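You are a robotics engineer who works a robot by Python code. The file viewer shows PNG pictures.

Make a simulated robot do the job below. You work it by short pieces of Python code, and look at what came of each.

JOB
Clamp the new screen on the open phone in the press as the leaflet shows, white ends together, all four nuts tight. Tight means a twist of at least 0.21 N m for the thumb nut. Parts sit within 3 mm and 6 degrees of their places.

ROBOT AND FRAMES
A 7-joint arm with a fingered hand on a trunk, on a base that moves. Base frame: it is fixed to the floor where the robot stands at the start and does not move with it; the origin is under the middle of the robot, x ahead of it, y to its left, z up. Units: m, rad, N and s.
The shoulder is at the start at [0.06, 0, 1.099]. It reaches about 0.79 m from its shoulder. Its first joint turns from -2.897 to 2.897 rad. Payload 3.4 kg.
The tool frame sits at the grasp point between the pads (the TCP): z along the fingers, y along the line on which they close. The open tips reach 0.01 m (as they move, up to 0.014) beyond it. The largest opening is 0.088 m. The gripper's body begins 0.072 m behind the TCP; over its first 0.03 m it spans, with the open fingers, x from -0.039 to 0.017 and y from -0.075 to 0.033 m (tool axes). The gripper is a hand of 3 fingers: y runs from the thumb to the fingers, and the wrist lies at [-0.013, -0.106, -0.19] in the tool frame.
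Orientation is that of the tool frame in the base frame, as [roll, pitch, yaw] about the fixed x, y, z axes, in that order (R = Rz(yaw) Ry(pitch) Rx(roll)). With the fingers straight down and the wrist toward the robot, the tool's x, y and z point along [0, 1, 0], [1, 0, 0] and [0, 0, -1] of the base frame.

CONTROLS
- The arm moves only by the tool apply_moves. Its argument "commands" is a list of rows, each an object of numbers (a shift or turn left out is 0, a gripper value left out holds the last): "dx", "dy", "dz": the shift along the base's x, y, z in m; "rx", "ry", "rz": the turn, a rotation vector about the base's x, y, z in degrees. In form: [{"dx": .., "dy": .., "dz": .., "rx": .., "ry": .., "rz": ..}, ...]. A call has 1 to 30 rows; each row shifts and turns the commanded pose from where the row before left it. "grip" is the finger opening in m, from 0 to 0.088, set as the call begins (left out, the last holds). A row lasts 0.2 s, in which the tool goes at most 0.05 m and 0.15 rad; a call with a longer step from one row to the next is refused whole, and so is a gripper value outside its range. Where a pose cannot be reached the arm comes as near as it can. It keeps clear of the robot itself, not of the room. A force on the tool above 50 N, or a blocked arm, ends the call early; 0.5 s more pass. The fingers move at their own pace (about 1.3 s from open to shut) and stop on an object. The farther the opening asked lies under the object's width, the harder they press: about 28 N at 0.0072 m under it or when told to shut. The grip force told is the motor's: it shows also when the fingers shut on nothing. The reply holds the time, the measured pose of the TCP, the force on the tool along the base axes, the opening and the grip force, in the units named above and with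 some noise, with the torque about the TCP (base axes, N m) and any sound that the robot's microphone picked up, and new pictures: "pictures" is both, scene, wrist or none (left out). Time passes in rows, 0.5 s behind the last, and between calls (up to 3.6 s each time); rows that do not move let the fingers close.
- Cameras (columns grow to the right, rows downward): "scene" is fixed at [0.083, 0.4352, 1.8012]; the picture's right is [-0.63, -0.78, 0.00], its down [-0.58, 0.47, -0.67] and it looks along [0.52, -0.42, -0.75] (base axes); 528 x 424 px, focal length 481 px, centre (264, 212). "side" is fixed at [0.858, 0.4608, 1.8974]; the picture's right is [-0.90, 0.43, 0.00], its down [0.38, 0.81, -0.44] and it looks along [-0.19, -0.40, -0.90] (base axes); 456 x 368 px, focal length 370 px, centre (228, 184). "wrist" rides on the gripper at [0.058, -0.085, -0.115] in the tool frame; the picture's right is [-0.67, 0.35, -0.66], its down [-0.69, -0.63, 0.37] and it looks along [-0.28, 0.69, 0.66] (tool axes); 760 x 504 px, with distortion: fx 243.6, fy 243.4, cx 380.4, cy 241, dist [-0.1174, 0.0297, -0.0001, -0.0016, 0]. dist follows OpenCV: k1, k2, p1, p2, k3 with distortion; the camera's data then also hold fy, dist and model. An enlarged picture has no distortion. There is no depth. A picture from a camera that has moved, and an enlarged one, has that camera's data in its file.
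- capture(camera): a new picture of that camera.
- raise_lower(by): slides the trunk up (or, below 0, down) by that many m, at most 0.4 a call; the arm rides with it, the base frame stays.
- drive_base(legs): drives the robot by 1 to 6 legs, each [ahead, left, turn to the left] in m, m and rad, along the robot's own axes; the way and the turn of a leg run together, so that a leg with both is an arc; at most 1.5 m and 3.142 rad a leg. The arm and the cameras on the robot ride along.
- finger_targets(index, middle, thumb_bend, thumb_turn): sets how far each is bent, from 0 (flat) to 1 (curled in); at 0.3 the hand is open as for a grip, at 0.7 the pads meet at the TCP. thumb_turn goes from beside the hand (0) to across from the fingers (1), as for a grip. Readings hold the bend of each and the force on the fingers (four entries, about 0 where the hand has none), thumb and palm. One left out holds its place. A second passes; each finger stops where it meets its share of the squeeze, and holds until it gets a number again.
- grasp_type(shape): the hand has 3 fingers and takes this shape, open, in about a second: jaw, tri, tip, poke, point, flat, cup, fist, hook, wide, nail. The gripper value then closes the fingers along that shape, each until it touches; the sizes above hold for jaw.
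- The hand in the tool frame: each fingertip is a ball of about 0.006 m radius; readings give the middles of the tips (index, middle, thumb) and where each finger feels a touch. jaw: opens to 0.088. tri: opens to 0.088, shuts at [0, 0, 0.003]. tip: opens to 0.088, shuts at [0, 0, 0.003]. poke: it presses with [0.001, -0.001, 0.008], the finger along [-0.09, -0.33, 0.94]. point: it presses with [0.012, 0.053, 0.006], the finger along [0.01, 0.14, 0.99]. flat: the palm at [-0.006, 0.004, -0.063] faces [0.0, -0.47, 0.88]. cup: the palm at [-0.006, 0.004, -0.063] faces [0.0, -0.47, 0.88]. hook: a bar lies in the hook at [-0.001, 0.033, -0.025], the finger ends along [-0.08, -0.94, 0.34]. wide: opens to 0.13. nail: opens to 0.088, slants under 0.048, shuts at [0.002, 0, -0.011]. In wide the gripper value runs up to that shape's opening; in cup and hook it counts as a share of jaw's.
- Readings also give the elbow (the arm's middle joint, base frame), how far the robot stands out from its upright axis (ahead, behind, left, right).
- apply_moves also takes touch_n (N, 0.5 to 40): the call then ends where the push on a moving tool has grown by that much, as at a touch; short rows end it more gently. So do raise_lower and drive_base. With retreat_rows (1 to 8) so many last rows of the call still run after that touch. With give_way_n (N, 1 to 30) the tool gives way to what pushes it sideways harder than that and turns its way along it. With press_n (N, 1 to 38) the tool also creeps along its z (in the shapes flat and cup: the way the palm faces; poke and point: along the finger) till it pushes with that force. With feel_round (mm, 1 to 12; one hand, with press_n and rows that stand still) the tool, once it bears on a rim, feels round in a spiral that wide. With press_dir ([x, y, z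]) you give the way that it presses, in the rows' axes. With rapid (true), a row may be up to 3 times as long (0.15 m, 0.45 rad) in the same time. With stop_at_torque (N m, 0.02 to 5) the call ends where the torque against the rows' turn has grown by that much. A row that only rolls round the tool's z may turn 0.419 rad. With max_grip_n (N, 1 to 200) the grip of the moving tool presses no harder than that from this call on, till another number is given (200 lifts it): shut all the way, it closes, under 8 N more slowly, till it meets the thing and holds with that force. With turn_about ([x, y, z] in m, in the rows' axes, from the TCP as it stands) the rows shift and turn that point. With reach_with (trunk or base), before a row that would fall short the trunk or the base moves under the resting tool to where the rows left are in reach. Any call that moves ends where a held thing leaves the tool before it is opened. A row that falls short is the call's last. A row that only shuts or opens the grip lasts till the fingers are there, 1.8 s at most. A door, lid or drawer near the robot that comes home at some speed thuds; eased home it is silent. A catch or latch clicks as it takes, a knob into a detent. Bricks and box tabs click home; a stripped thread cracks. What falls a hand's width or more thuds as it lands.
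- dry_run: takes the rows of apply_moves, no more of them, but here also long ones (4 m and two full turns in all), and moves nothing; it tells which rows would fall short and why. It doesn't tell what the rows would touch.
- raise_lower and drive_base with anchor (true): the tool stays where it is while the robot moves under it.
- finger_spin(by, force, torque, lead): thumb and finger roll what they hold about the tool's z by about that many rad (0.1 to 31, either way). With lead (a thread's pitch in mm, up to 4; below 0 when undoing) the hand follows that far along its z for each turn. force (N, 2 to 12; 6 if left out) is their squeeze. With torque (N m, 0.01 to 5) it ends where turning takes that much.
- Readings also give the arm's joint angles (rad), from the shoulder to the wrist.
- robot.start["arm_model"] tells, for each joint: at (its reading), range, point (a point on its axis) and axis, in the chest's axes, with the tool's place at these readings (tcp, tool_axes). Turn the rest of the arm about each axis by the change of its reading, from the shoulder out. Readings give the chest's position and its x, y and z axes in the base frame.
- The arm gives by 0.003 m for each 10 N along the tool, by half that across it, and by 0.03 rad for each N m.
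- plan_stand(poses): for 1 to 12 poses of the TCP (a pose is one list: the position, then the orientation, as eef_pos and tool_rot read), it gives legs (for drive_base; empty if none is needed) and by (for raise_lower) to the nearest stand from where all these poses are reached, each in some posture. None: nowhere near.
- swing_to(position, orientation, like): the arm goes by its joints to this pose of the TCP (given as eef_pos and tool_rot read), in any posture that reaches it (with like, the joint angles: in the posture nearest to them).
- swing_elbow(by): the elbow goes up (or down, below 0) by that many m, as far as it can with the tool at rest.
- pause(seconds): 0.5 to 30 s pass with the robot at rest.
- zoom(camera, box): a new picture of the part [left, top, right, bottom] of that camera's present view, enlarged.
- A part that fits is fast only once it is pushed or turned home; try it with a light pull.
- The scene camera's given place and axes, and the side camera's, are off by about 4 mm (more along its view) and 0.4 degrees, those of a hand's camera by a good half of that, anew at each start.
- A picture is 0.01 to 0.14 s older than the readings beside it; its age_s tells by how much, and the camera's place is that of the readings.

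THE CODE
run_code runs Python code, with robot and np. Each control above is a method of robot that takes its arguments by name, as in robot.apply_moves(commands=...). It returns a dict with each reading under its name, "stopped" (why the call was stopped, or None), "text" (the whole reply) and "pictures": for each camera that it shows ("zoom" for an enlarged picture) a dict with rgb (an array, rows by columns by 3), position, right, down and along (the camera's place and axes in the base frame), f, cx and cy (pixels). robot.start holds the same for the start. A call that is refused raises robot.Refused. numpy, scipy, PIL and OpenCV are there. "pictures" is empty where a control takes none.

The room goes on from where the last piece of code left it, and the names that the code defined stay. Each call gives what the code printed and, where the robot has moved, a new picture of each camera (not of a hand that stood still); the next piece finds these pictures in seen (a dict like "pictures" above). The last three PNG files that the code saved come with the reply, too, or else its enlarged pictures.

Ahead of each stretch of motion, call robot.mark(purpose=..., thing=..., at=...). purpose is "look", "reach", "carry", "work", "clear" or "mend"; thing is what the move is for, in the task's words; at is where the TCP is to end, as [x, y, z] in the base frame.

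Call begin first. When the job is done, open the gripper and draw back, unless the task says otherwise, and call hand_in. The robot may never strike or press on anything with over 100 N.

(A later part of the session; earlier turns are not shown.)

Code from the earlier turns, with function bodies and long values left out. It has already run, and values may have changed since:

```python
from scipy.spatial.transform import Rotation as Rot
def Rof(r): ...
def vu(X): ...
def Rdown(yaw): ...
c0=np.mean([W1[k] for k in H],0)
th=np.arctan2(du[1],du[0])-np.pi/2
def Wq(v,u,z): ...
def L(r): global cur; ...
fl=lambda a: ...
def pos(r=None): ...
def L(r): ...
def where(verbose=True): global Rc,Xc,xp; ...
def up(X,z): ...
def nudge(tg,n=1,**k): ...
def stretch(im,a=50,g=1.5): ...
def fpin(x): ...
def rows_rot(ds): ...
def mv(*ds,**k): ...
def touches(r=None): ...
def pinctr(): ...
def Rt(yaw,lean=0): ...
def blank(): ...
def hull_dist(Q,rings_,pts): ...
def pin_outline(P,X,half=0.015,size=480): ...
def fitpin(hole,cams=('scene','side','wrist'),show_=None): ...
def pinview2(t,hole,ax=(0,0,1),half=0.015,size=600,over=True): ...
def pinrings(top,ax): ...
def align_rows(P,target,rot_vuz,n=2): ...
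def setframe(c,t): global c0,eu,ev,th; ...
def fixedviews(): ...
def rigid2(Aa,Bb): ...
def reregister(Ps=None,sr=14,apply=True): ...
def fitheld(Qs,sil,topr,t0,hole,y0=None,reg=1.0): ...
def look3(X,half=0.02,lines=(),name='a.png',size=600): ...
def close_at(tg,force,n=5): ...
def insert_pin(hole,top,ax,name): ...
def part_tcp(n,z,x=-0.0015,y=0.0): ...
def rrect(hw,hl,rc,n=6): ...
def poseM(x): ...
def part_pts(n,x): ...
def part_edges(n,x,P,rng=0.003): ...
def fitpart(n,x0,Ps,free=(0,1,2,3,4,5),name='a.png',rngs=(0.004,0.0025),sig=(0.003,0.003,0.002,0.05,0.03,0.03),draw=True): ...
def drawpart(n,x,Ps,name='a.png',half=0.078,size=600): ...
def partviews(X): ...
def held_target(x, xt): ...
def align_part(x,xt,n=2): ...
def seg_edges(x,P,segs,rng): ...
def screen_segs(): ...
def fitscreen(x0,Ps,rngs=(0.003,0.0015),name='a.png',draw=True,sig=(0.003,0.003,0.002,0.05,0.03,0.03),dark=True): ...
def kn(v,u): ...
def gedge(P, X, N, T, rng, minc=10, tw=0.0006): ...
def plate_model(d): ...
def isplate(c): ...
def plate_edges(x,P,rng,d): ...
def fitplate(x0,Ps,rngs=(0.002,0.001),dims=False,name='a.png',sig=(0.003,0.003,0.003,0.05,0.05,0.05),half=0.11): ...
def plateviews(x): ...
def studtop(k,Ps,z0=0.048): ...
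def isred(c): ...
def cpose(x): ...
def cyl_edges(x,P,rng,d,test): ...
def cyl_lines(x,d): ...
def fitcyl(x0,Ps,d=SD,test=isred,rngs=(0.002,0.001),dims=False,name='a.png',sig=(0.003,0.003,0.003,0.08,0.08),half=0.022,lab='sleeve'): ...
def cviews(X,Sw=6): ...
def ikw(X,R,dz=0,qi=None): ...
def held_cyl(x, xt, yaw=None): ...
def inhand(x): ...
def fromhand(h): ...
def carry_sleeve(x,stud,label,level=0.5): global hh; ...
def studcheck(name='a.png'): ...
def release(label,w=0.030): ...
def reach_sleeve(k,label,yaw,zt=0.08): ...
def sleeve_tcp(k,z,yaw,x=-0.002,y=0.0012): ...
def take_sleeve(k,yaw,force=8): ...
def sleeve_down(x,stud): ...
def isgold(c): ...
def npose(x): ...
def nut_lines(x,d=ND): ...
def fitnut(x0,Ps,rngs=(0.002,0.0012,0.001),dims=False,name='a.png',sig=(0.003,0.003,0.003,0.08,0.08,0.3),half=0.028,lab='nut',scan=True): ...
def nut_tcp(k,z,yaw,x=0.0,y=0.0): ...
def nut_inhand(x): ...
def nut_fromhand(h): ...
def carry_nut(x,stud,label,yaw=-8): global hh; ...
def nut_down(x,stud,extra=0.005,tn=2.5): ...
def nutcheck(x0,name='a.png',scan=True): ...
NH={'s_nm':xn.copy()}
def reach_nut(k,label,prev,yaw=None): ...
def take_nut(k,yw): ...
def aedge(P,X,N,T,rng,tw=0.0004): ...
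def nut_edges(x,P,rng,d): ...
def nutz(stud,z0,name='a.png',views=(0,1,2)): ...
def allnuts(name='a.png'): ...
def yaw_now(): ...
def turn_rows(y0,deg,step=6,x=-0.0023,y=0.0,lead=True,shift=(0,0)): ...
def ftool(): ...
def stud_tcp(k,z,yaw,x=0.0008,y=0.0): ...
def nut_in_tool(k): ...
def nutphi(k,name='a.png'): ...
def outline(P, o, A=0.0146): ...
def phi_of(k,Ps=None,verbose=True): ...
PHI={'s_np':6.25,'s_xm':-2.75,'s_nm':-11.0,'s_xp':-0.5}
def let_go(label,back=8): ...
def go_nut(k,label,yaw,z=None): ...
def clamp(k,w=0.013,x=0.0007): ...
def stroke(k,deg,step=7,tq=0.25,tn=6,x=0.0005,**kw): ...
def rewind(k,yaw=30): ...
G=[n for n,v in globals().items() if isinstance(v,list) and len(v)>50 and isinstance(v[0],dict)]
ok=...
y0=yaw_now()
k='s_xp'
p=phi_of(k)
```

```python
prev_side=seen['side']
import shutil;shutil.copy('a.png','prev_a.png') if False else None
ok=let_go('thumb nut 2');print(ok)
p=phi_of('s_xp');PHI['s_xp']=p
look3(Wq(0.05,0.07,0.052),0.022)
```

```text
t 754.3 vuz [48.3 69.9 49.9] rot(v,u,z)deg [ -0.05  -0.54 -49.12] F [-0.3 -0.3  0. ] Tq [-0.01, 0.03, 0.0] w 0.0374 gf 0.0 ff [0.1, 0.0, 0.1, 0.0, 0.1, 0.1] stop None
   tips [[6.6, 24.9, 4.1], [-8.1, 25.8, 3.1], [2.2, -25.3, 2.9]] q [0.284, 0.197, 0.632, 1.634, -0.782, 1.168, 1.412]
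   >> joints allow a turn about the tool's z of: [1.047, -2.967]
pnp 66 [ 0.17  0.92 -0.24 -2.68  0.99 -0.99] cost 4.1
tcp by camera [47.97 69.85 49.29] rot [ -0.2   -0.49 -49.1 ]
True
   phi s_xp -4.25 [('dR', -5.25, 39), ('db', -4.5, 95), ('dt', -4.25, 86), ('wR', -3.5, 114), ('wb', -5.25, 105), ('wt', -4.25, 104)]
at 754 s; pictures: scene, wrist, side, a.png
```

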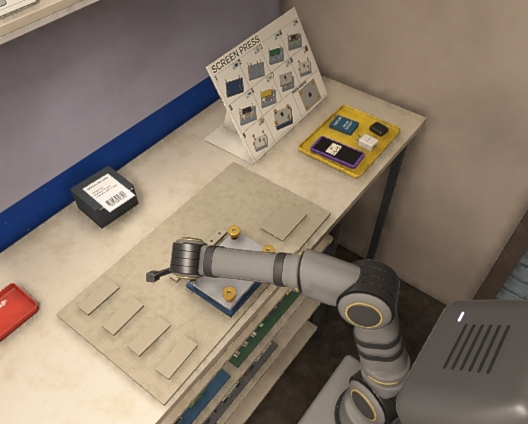

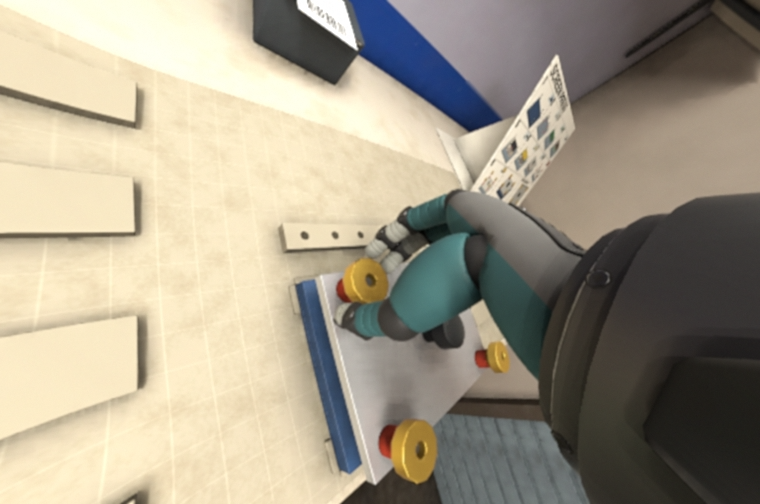

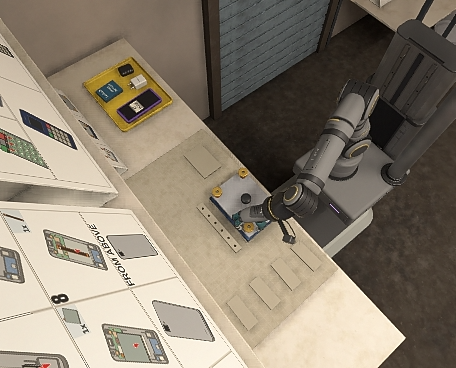

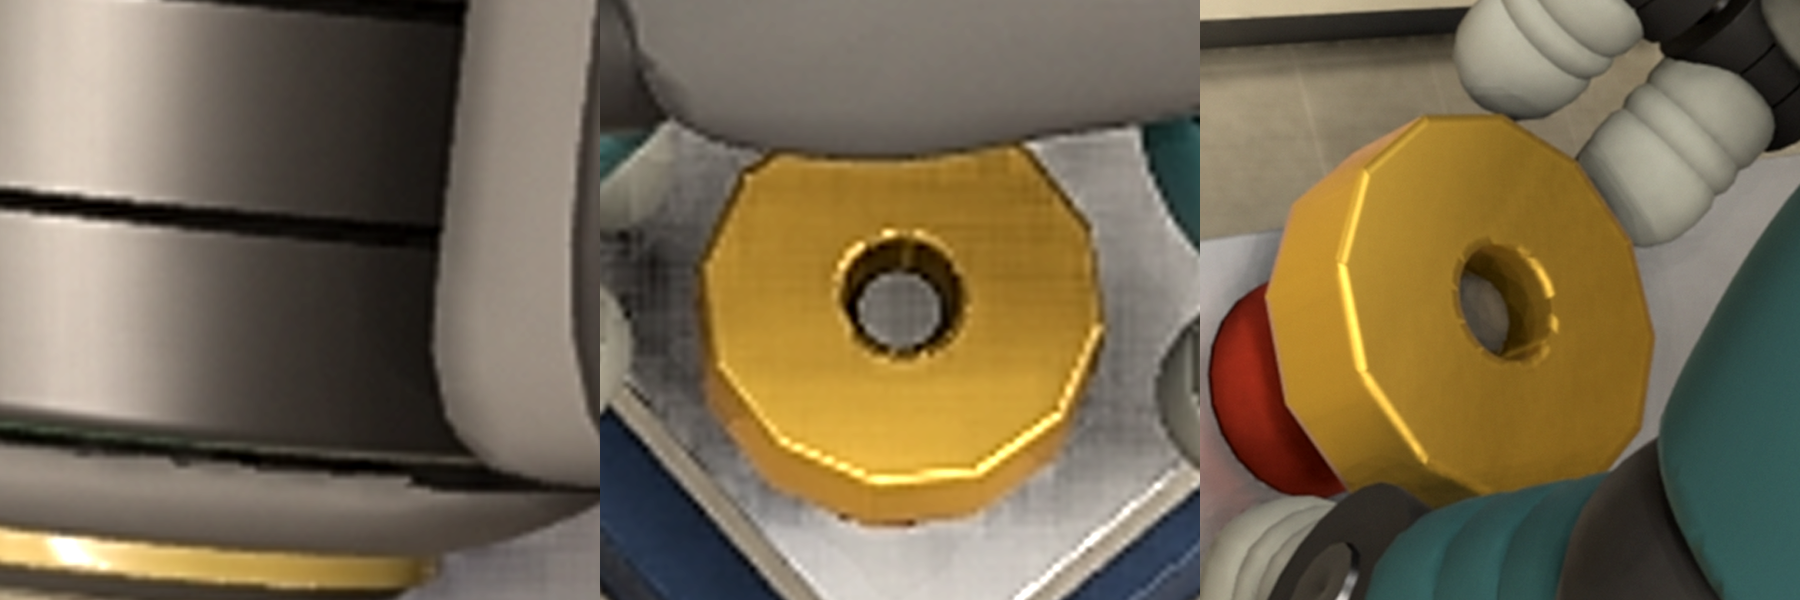

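```python
go_nut('s_xm','thumb nut 4',25)
p=phi_of('s_xm');print(PHI['s_xm']);PHI['s_xm']=p
look3(Wq(0.05,-0.07,0.05),0.05)
```

```text
t 760.1 vuz [ 50.1 -70.8  49.7] rot(v,u,z)deg [-0.28  0.45 25.07] F [0.3 0.  0.1] Tq [0.01, 0.02, 0.02] w 0.038 gf 0.2 ff [0.0, 0.0, 0.0, 0.0, 0.1, 0.0] stop None
   tips [[6.6, 24.9, 4.1], [-7.0, 24.4, 3.4], [0.1, -26.5, 3.1]] q [0.78, 0.257, 0.436, 1.531, 0.428, 0.97, -1.012]
   >> joints allow a turn about the tool's z of: [2.618, -1.222]
pnp 51 [ 0.27 -2.53 -0.72 -1.05 -1.47  1.11] cost 7.7
tcp by camera [ 49.78 -71.6   50.58] rot [-0.5   0.37 25.11]
   nut in tool [ 1.5  0.4 -1.8]
   phi s_xm -2.5 [('sR', -3.5, 72), ('sb', -3.75, 117), ('st', -1.75, 81), ('dR', -2.25, 32), ('db', 2.5, 30), ('dt', -3.0, 41), ('wR', -4.75, 135), ('wb', -0.5, 109), ('wt', -1.5, 63)]
-2.75
at 760 s; pictures: scene, wrist, side, a.png
```

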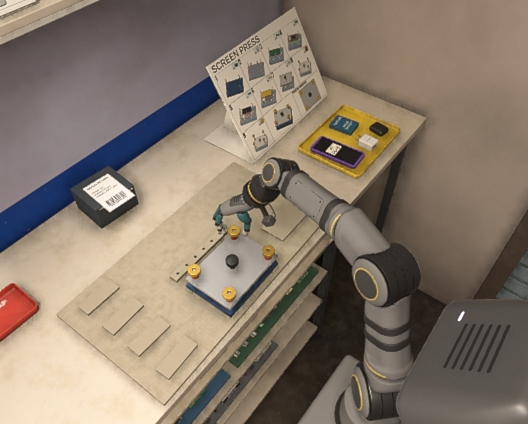

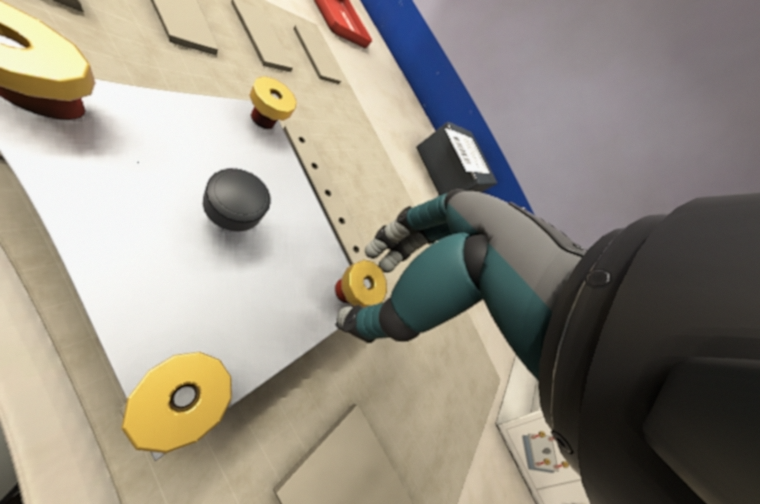

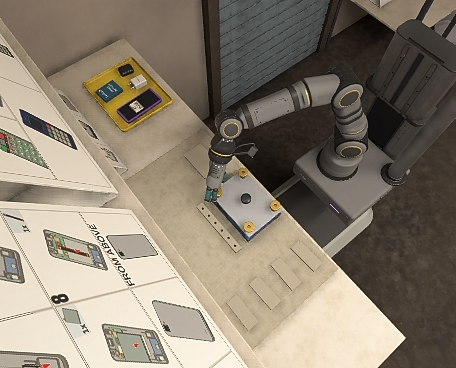

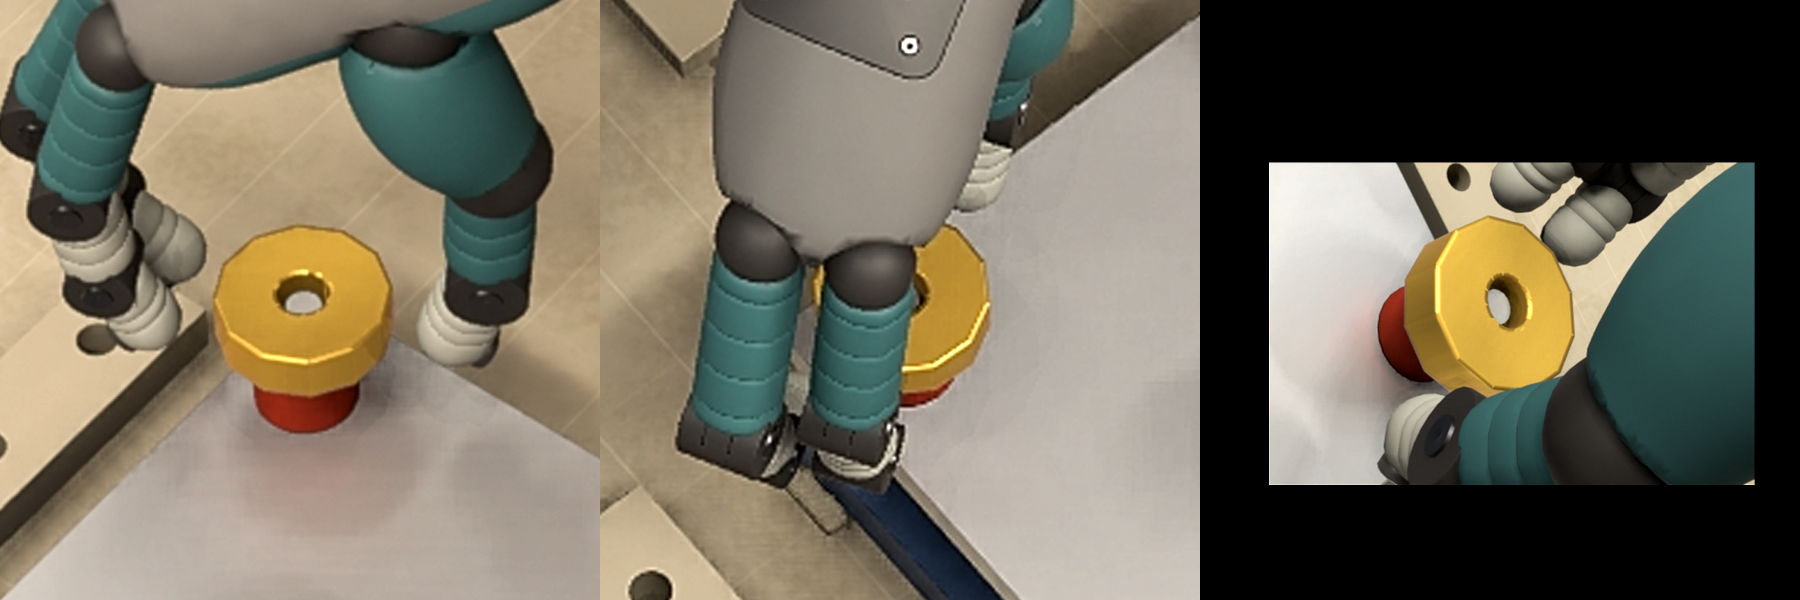

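```python
k='s_xm'
robot.mark(purpose='work',thing='thumb nut 4',at=fl(stud_tcp(k,NH[k][2]-0.0022,25)))
ok=clamp(k,x=0.0012);print(ok)
def turn(k,deg,tq,x=0.0015,shift=(0,0),step=6,rest=2,tn=6):
    y0=yaw_now()
    mv(*turn_rows(y0,-deg,step,x=x,shift=shift),*[(0,0,0)]*rest,touch_n=tn,stop_at_torque=tq)
    ftool();where();nut_in_tool(k);p=phi_of(k)
    print('   hand turned',round(y0-yaw_now(),1),'nut (mod 30)',(PHI[k]-p)%30);PHI[k]=p
if ok:
    T0=cur['wrist_torque'][2]
    turn(k,24,max(0.1,0.28-T0),x=0.0012)
look3(Wq(0.05,-0.07,0.05),0.05)
```

```text
t 761.8 vuz [ 48.7 -71.2  49.5] rot(v,u,z)deg [-0.3   0.56 24.96] F [-3.  -0.4 -0.1] Tq [0.01, 0.03, -0.05] w 0.0196 gf 26.3 ff [11.2, 10.8, 0.0, 0.0, 24.0, 0.1] stop None
   tips [[8.1, 15.6, 2.1], [-6.9, 16.5, 1.4], [1.7, -17.1, 2.4]] q [0.782, 0.255, 0.436, 1.534, 0.428, 0.97, -1.012]
   >> mean force: [-3.17, -0.53, -0.23]
   >> touch: [[0.0072, 0.0138, 0.0028], [-0.0066, 0.0135, 0.0013], [0.0, -0.0134, 0.0013]]
   >> joints allow a turn about the tool's z of: [2.618, -1.222]
   F tool [ 1.6 -2.8  0.3] Tz -0.05 yaw 25.0
True
t 763.2 vuz [ 50.3 -69.9  51.1] rot(v,u,z)deg [-0.29  0.26  1.41] F [-4.1  4.5  0.3] Tq [0.04, 0.03, 0.11] w 0.0192 gf 23.5 ff [10.3, 10.4, 0.0, 0.0, 21.2, 0.0] stop None
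   tips [[8.4, 14.8, 2.8], [-6.8, 16.8, 3.1], [-3.1, -16.3, 2.7]] q [0.672, 0.127, 0.368, 1.682, 0.248, 0.75, -0.497]
   >> mean force: [-3.95, 3.03, -0.39]
   >> touch: [[0.0061, 0.0121, 0.0028], [-0.0068, 0.0133, 0.0028], [-0.0026, -0.0137, 0.0019]]
   >> joints allow a turn about the tool's z of: [2.269, -1.571]
   F tool [ 4.  -3.   0.4] Tz 0.11 yaw 1.4
pnp 38 [-1.84 -0.75 -0.1  -3.44 -2.13 -1.19] cost 6.0
tcp by camera [ 48.88 -69.32  50.12] rot [-0.41  0.25  1.44]
   nut in tool [-0.8  0.6 -2.3]
   phi s_xm -13.5 [('sR', 10.0, 35), ('sb', -13.0, 101), ('st', -12.75, 69), ('db', 12.25, 31), ('dt', -13.75, 41), ('wR', 13.75, 50), ('wb', -13.5, 84), ('wt', -13.0, 78)]
   hand turned 23.5 nut (mod 30) 11.0
at 763 s; pictures: scene, wrist, side, a.png
```

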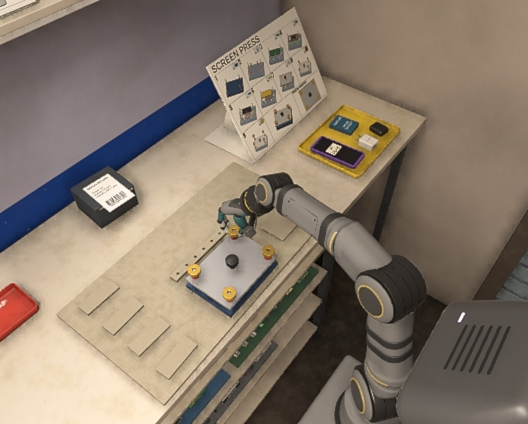

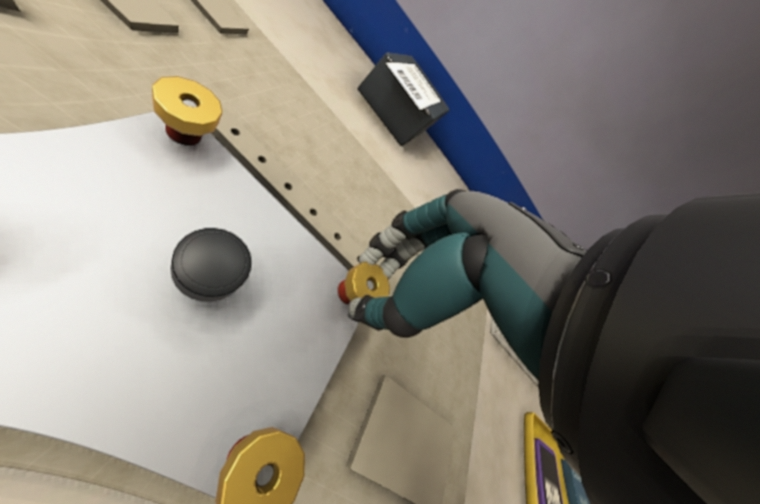

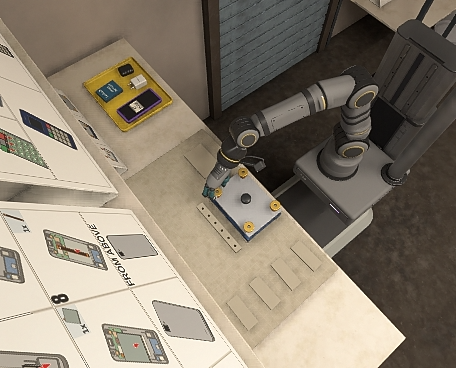

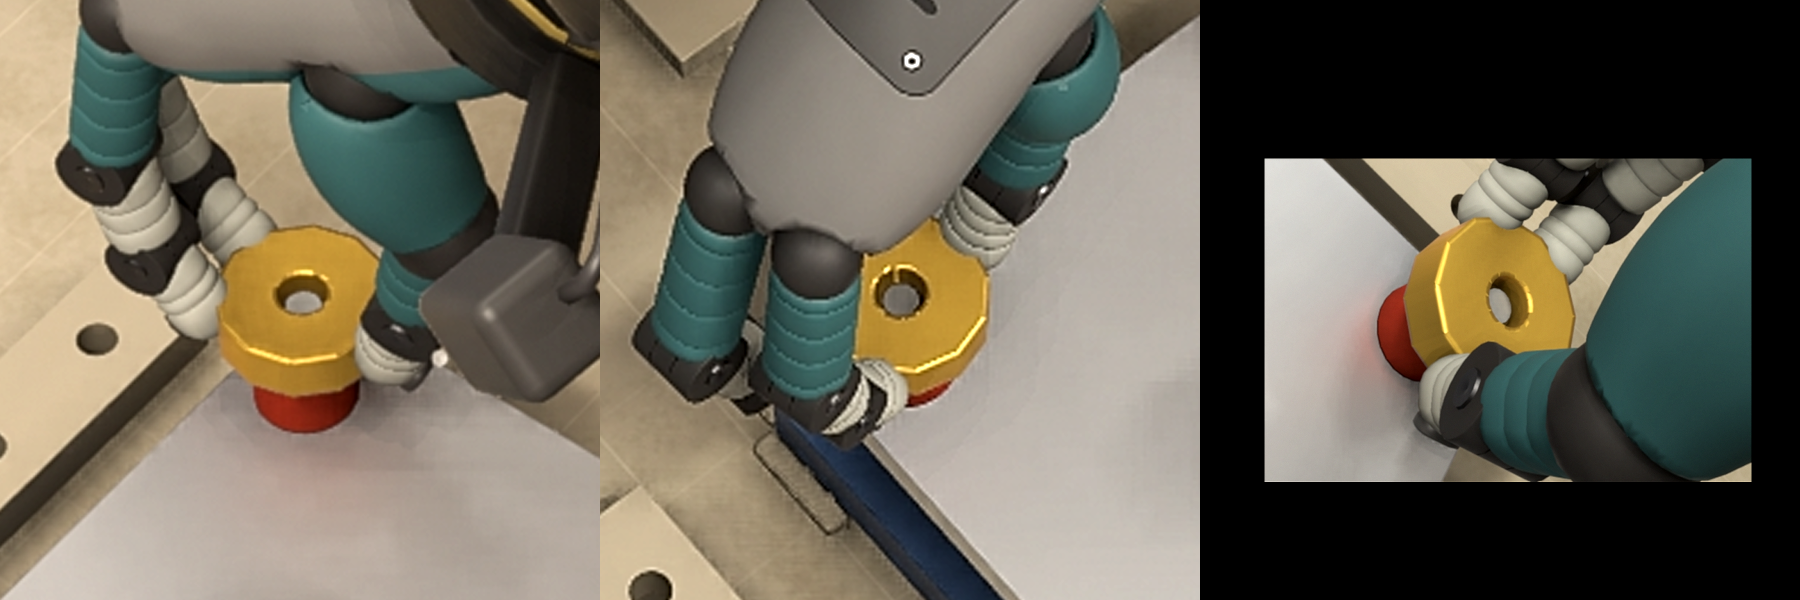

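```python
turn('s_xm',54,0.17,x=0.0012,shift=(0.0007,-0.0004))
look3(Wq(0.05,-0.07,0.05),0.05)
```

```text
t 765.3 vuz [ 50.4 -66.2  50.5] rot(v,u,z)deg [  0.14   0.05 -33.77] F [ 1.3  3.6 -0.2] Tq [0.0, -0.01, 0.3] w 0.0188 gf 24.7 ff [13.6, 14.4, 0.0, 0.0, 23.6, 0.0] stop stopped in row 7: the torque grew by the amount asked; the commanded pose is now the measured one
   tips [[7.3, 14.7, 2.9], [-4.6, 18.6, 3.1], [-3.5, -15.8, 1.6]] q [0.44, 0.098, 0.304, 1.714, -0.4, 0.771, 0.63]
   >> touch: [[0.0049, 0.0124, 0.0031], [-0.0055, 0.0149, 0.0031], [-0.0037, -0.0132, 0.0019]]
   >> joints allow a turn about the tool's z of: [1.571, -2.269]
   >> stopped in row 7: the torque grew by the amount asked; the commanded pose is now the measured one
   F tool [ 3.7 -0.9  0.2] Tz 0.3 yaw -33.8
pnp 44 [ 0.44  0.3  -1.15 -3.06 -0.75 -5.79] cost 6.2
tcp by camera [ 50.51 -66.47  50.26] rot [ -0.08   0.06 -34.09]
   nut in tool [-3.5  1.2 -2.1]
   phi s_xm -4.0 [('sb', -5.25, 48), ('st', -2.5, 43), ('dR', -2.5, 67), ('db', -3.5, 49), ('dt', -4.0, 53), ('wR', -3.75, 59), ('wb', -4.5, 81), ('wt', -3.5, 68)]
   hand turned 35.2 nut (mod 30) 20.5
at 765 s; pictures: scene, wrist, side, a.png
```

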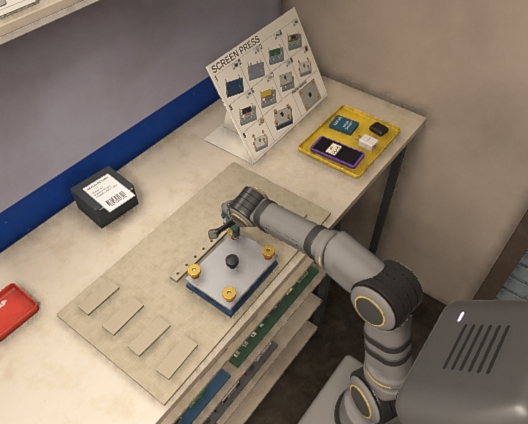

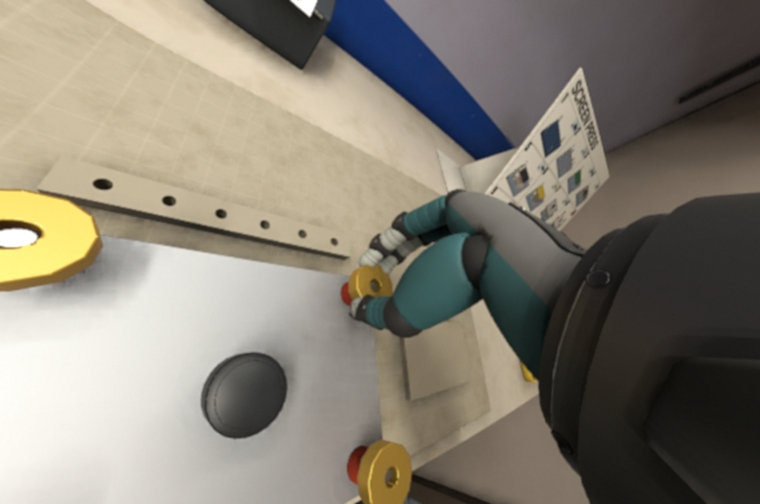

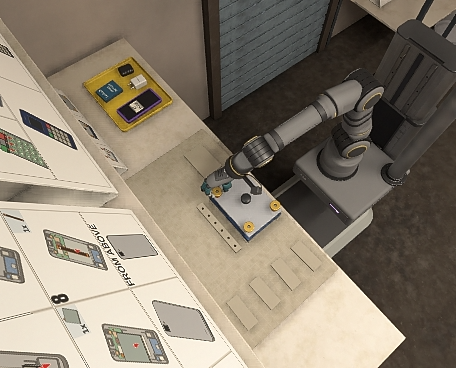

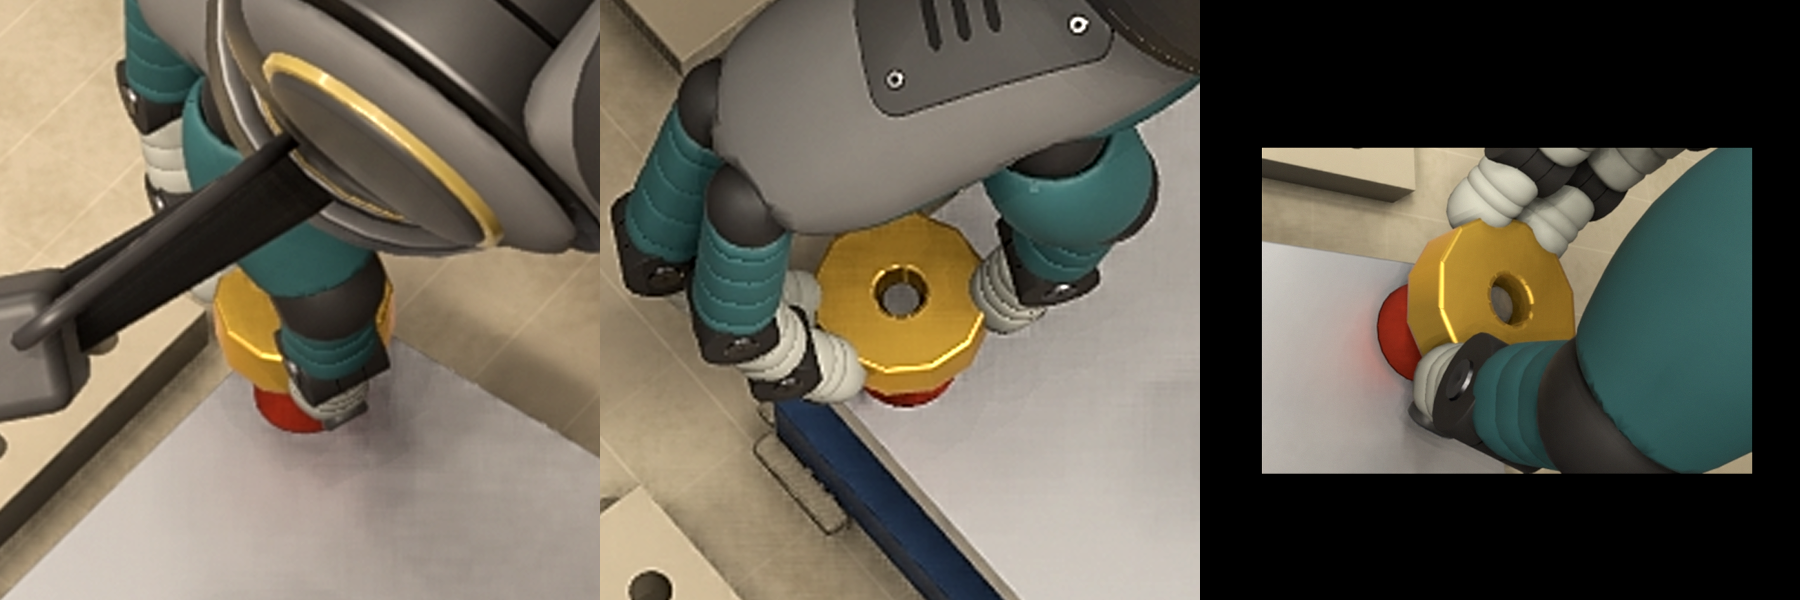

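```python
ok=let_go('thumb nut 4');print(ok)
p=phi_of('s_xm');PHI['s_xm']=p
k='s_np'
def coarse(yaw,end):
    tg=stud_tcp(k,NH[k][2]-0.0022,yaw)
    a=up(Xc,0.082);b=up(tg,0.082)
    rot=np.degrees(Rot.from_matrix(Rt(yaw)@Rof(cur).T).as_rotvec())
    R=[]
    for d,w in [(a-Xc,0*rot),(b-a,rot),(tg-b,0*rot)]:
        R.append(dict(dx=float(d[0]),dy=float(d[1]),dz=float(d[2]),rx=float(w[0]),ry=float(w[1]),rz=float(w[2])))
    n=int((yaw-end)/8)
    return R+[{'rz':-8.0}]*n
for yaw in (30,50,70,85):
    print(yaw,robot.dry_run(commands=coarse(yaw,-60))['text'][:600])
look3(Wq(0.05,-0.07,0.05),0.05)
```

```text
t 766.6 vuz [ 50.2 -68.6  49.5] rot(v,u,z)deg [  0.24   0.28 -26.43] F [ 0.3 -0.3  0.1] Tq [0.01, -0.02, 0.03] w 0.0388 gf 0.1 ff [0.0, 0.0, 0.0, 0.0, 0.0, 0.0] stop None
   tips [[6.9, 24.9, 2.9], [-6.8, 24.0, 4.8], [0.4, -26.2, 1.9]] q [0.483, 0.087, 0.305, 1.724, -0.262, 0.723, 0.394]
   >> joints allow a turn about the tool's z of: [1.745, -2.094]
pnp 42 [ 0.19  1.1  -0.97 -2.73  0.69  0.01] cost 5.0
tcp by camera [ 49.92 -68.    50.1 ] rot [  0.09   0.23 -26.4 ]
True
   phi s_xm -3.0 [('sb', -3.0, 52), ('st', -2.0, 54), ('dR', -2.25, 35), ('db', -3.5, 66), ('dt', -3.75, 98), ('wR', -3.75, 134), ('wb', -3.5, 83), ('wt', -2.5, 109)]
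30 every row is in reach
fingertips at the last pose, as now bent (base frame): [[0.58, 0.133, 0.922], [0.571, 0.123, 0.921], [0.538, 0.163, 0.923]]
50 every row is in reach
fingertips at the last pose, as now bent (base frame): [[0.58, 0.135, 0.922], [0.572, 0.124, 0.921], [0.537, 0.161, 0.923]]
70 every row is in reach
fingertips at the last pose, as now bent (base frame): [[0.58, 0.133, 0.922], [0.571, 0.124, 0.921], [0.538, 0.163, 0.923]]
85 every row is in reach
fingertips at the last pose, as now bent (base frame): [[0.58, 0.133, 0.922], [0.57, 0.124, 0.921], [0.538, 0.164, 0.923]]
at 767 s; pictures: scene, wrist, side, a.png
```

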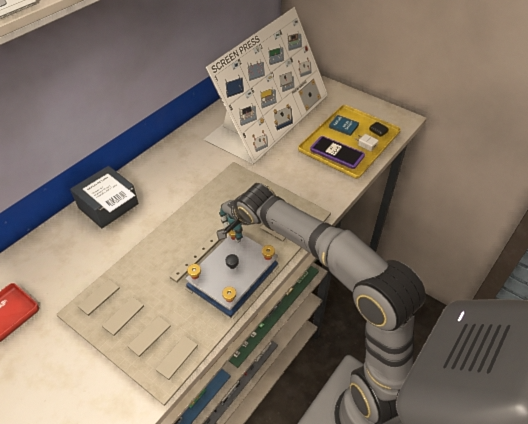

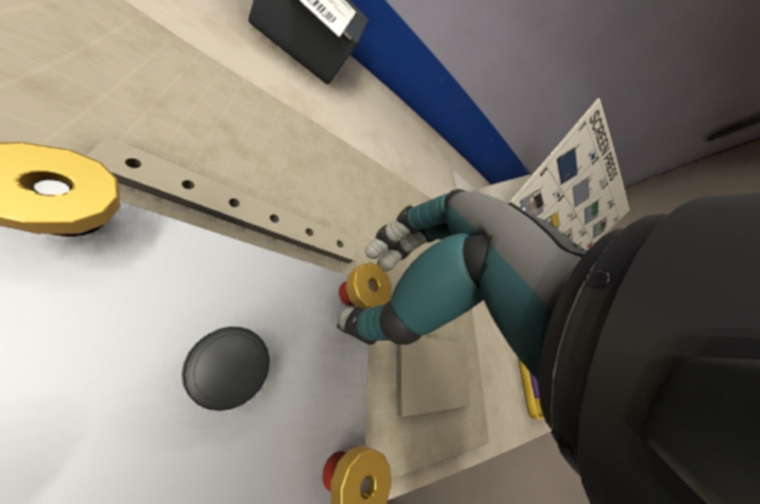

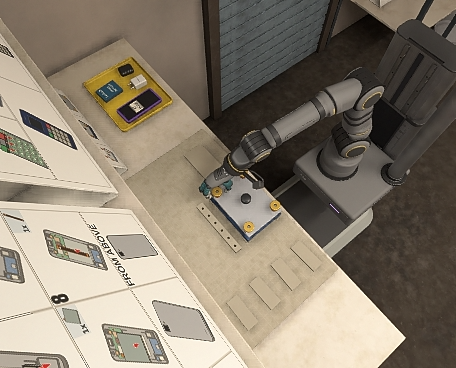

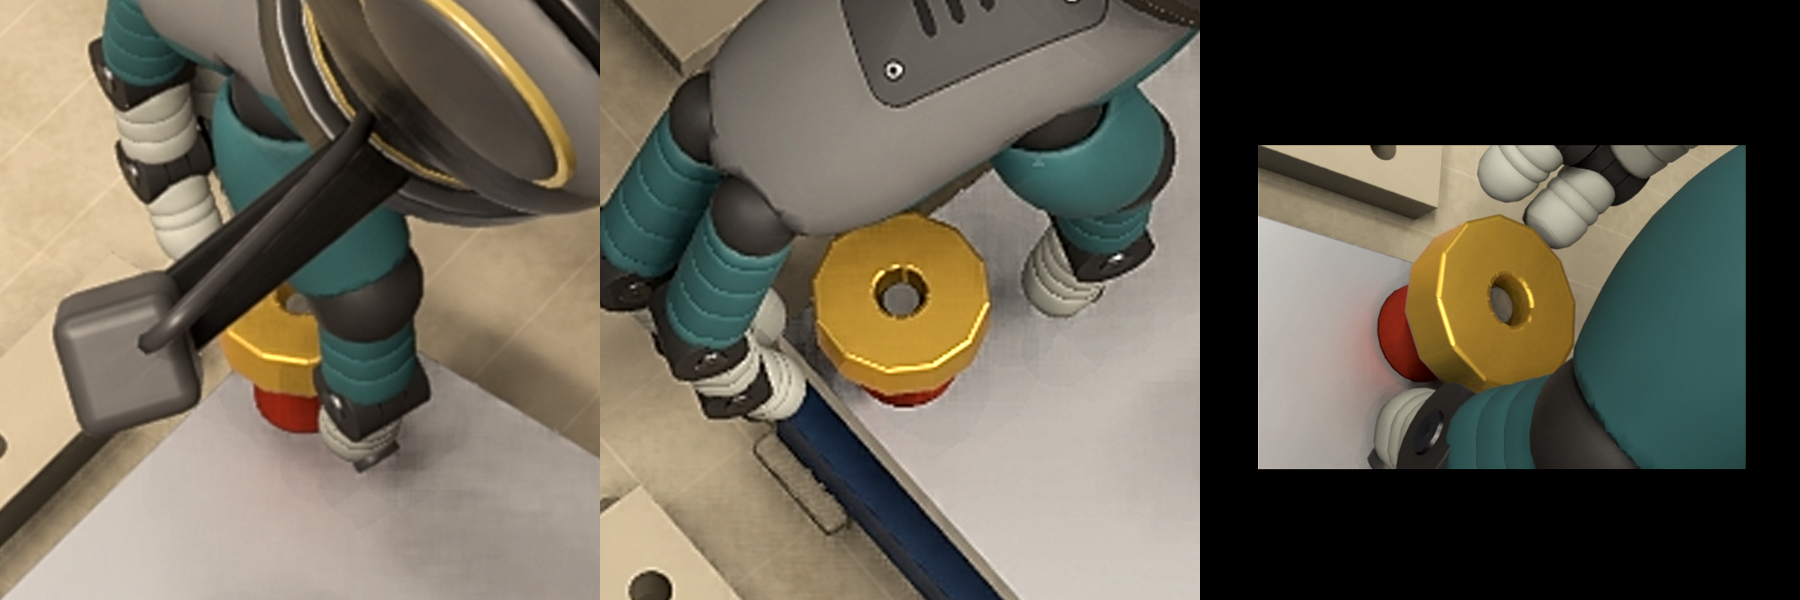

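```python
go_nut('s_np','thumb nut 3',45)
p=phi_of('s_np');print(PHI['s_np']);PHI['s_np']=p
NH0={k:v.copy() for k,v in NH.items()}
allnuts()
look3(Wq(-0.05,0.07,0.05),0.05)
```

```text
t 771.6 vuz [-50.7  69.5  50. ] rot(v,u,z)deg [-0.03 -0.24 45.36] F [ 0.1 -0.2  0.3] Tq [-0.03, 0.01, -0.01] w 0.0388 gf 0.1 ff [0.0, 0.0, 0.0, 0.0, 0.0, 0.1] stop None
   tips [[6.9, 24.9, 2.9], [-6.5, 24.8, 4.7], [0.4, -26.2, 1.9]] q [0.354, -0.178, 0.155, 2.002, 0.67, 1.038, -1.278]
   >> joints allow a turn about the tool's z of: [1.047, -1.745]
pnp 36 [-0.31 -1.26 -0.55  1.5  -1.   -0.05] cost 6.4
tcp by camera [-49.66  69.51  51.09] rot [-0.09 -0.31 45.3 ]
   nut in tool [ 0.9 -0.3 -1.7]
   phi s_np 5.75 [('sR', 5.0, 75), ('sb', 5.5, 107), ('st', 6.5, 111), ('db', 5.0, 16), ('wR', 4.0, 130), ('wb', 7.75, 112), ('wt', 7.25, 58)]
6.25
s_xm v,u,ztop [ 49.56 -70.28  52.28] rv,ru,phi [-0.  -0.  -4.9] n [68, 57, 54] cost 0.29 
s_nm v,u,ztop [-45.2  -65.01  66.71] rv,ru,phi [-0.   0.   5.6] n [0, 63, 0] cost 0.24 
s_np v,u,ztop [-50.29  69.79  52.65] rv,ru,phi [ -0.  -0. -12.] n [64, 6, 58] cost 0.34 
s_xp v,u,ztop [49.73 69.86 51.84] rv,ru,phi [ 0.  0. -4.] n [60, 60, 0] cost 0.22
at 772 s; pictures: scene, wrist, side, a.png
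```

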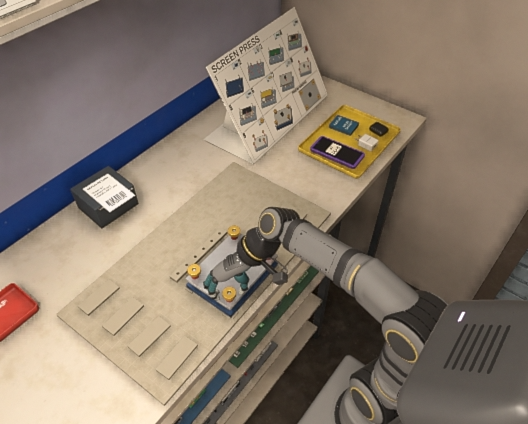

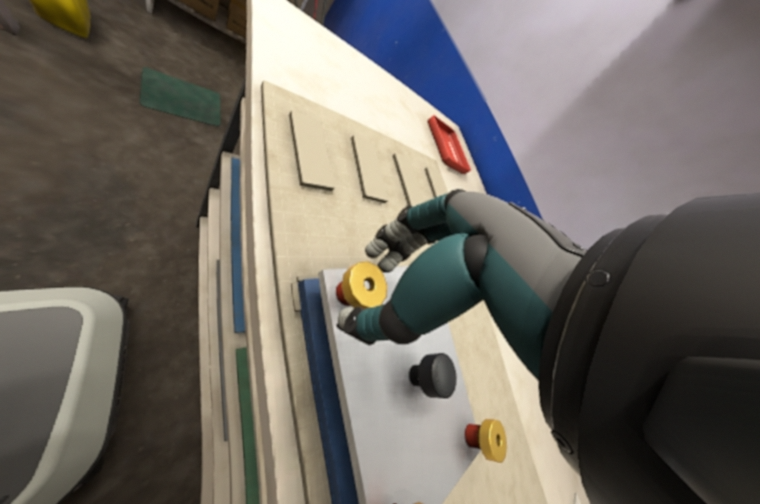

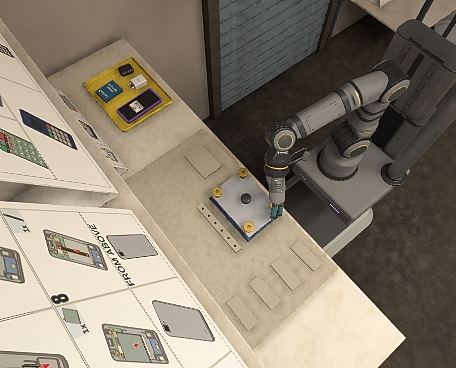

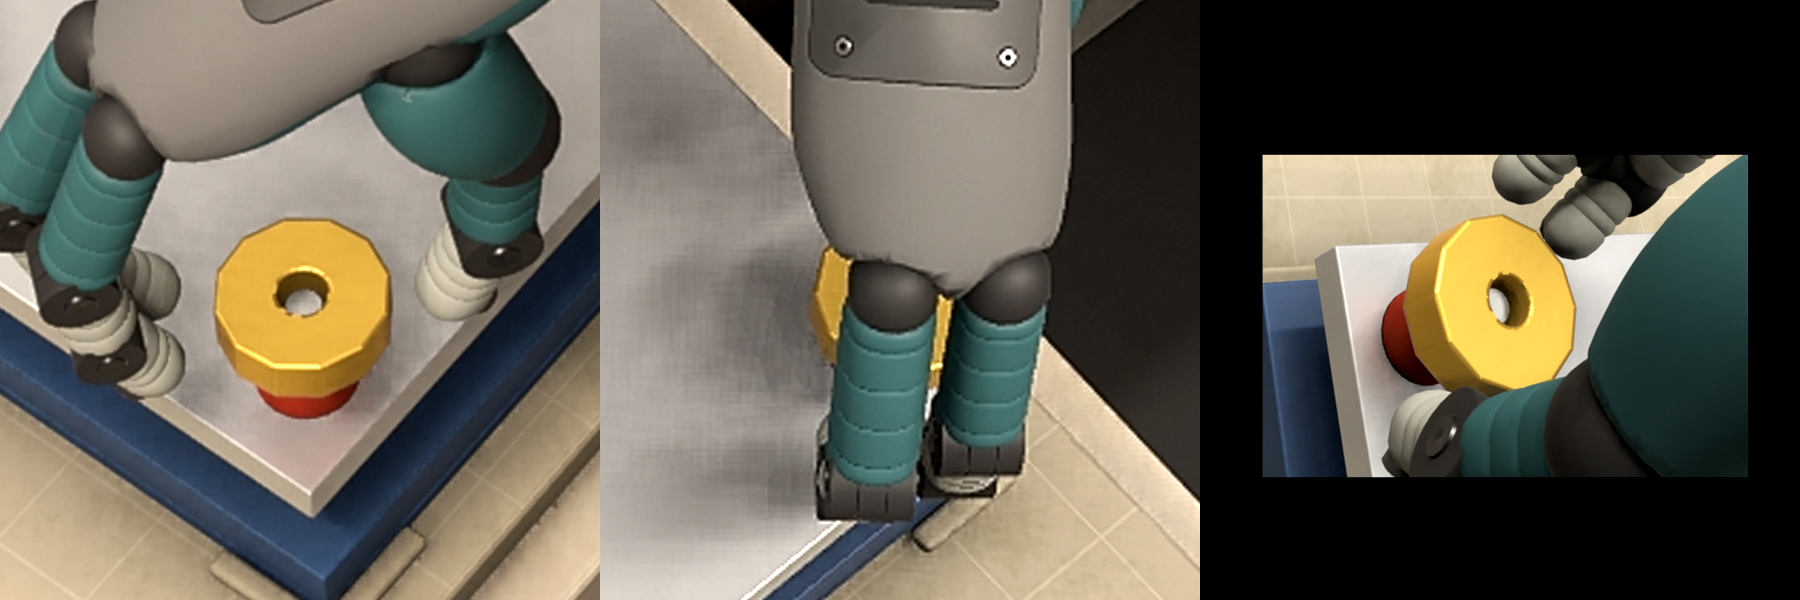

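```python
NH['s_nm']=NH0['s_nm'].copy();NH['s_nm'][2]=0.05235
NH['s_xp']=NH0['s_xp'].copy();NH['s_xp'][2]=0.0523
k='s_np'
robot.mark(purpose='work',thing='thumb nut 3',at=fl(stud_tcp(k,NH[k][2]-0.0022,45)))
ok=clamp(k,x=0.0012);print(ok)
if ok:
    p=phi_of(k);PHI[k]=p
    T0=cur['wrist_torque'][2]
    turn(k,42,max(0.1,0.29-T0),x=0.0012)
look3(Wq(-0.05,0.07,0.05),0.05)
```

```text
t 773.5 vuz [-51.5  68.6  50.3] rot(v,u,z)deg [-0.03 -0.24 45.36] F [-1.6 -2.7  0.5] Tq [-0.01, 0.02, 0.07] w 0.0188 gf 24.1 ff [11.5, 10.0, 0.1, 0.0, 23.7, 0.0] stop None
   tips [[7.0, 16.0, 3.2], [-8.0, 15.6, 3.1], [-1.3, -17.2, 2.3]] q [0.356, -0.178, 0.154, 2.005, 0.67, 1.038, -1.283]
   >> mean force: [-0.55, -2.4, 0.21]
   >> touch: [[0.0062, 0.0135, 0.003], [-0.0064, 0.0113, 0.0028], [0.0002, -0.0142, 0.0021]]
   >> joints allow a turn about the tool's z of: [1.047, -1.745]
   F tool [-0.7 -2.4 -0.2] Tz 0.07 yaw 45.4
True
   phi s_np 6.5 [('sR', 7.0, 55), ('sb', 6.0, 119), ('st', 6.25, 89), ('wR', -0.75, 24)]
t 776.0 vuz [-51.5  68.1  50.5] rot(v,u,z)deg [-0.16 -0.38  3.19] F [-1.8 -0.9 -0.2] Tq [-0.01, 0.05, 0.01] w 0.0182 gf 22.9 ff [13.0, 11.1, 0.0, 0.0, 23.4, 0.1] stop None
   tips [[7.0, 16.0, 3.2], [-7.2, 14.7, 2.2], [-1.3, -17.2, 2.3]] q [0.578, -0.417, 0.485, 2.166, 0.419, 0.73, -0.368]
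   >> mean force: [-1.48, -1.68, 0.11]
   >> touch: [[0.0051, 0.0128, 0.0027], [-0.0057, 0.0123, 0.0033], [-0.0002, -0.0141, 0.0017]]
   >> joints allow a turn about the tool's z of: [0.175, -2.618]
   F tool [-1.2 -1.9 -0.1] Tz 0.01 yaw 3.2
pnp 46 [-1.1   0.1  -1.17 -1.09 -2.    1.22] cost 4.5
tcp by camera [-50.77  68.19  50.25] rot [-0.22 -0.34  3.22]
   nut in tool [ 1.7  0.4 -2.4]
   phi s_np -5.0 [('sR', -4.75, 30), ('sb', -5.5, 98), ('st', -5.5, 93), ('db', -5.25, 38), ('dt', -4.75, 34), ('wR', 1.75, 27), ('wb', -5.5, 79), ('wt', -4.25, 69)]
   hand turned 42.2 nut (mod 30) 11.5
at 776 s; pictures: scene, wrist, side, a.png
```

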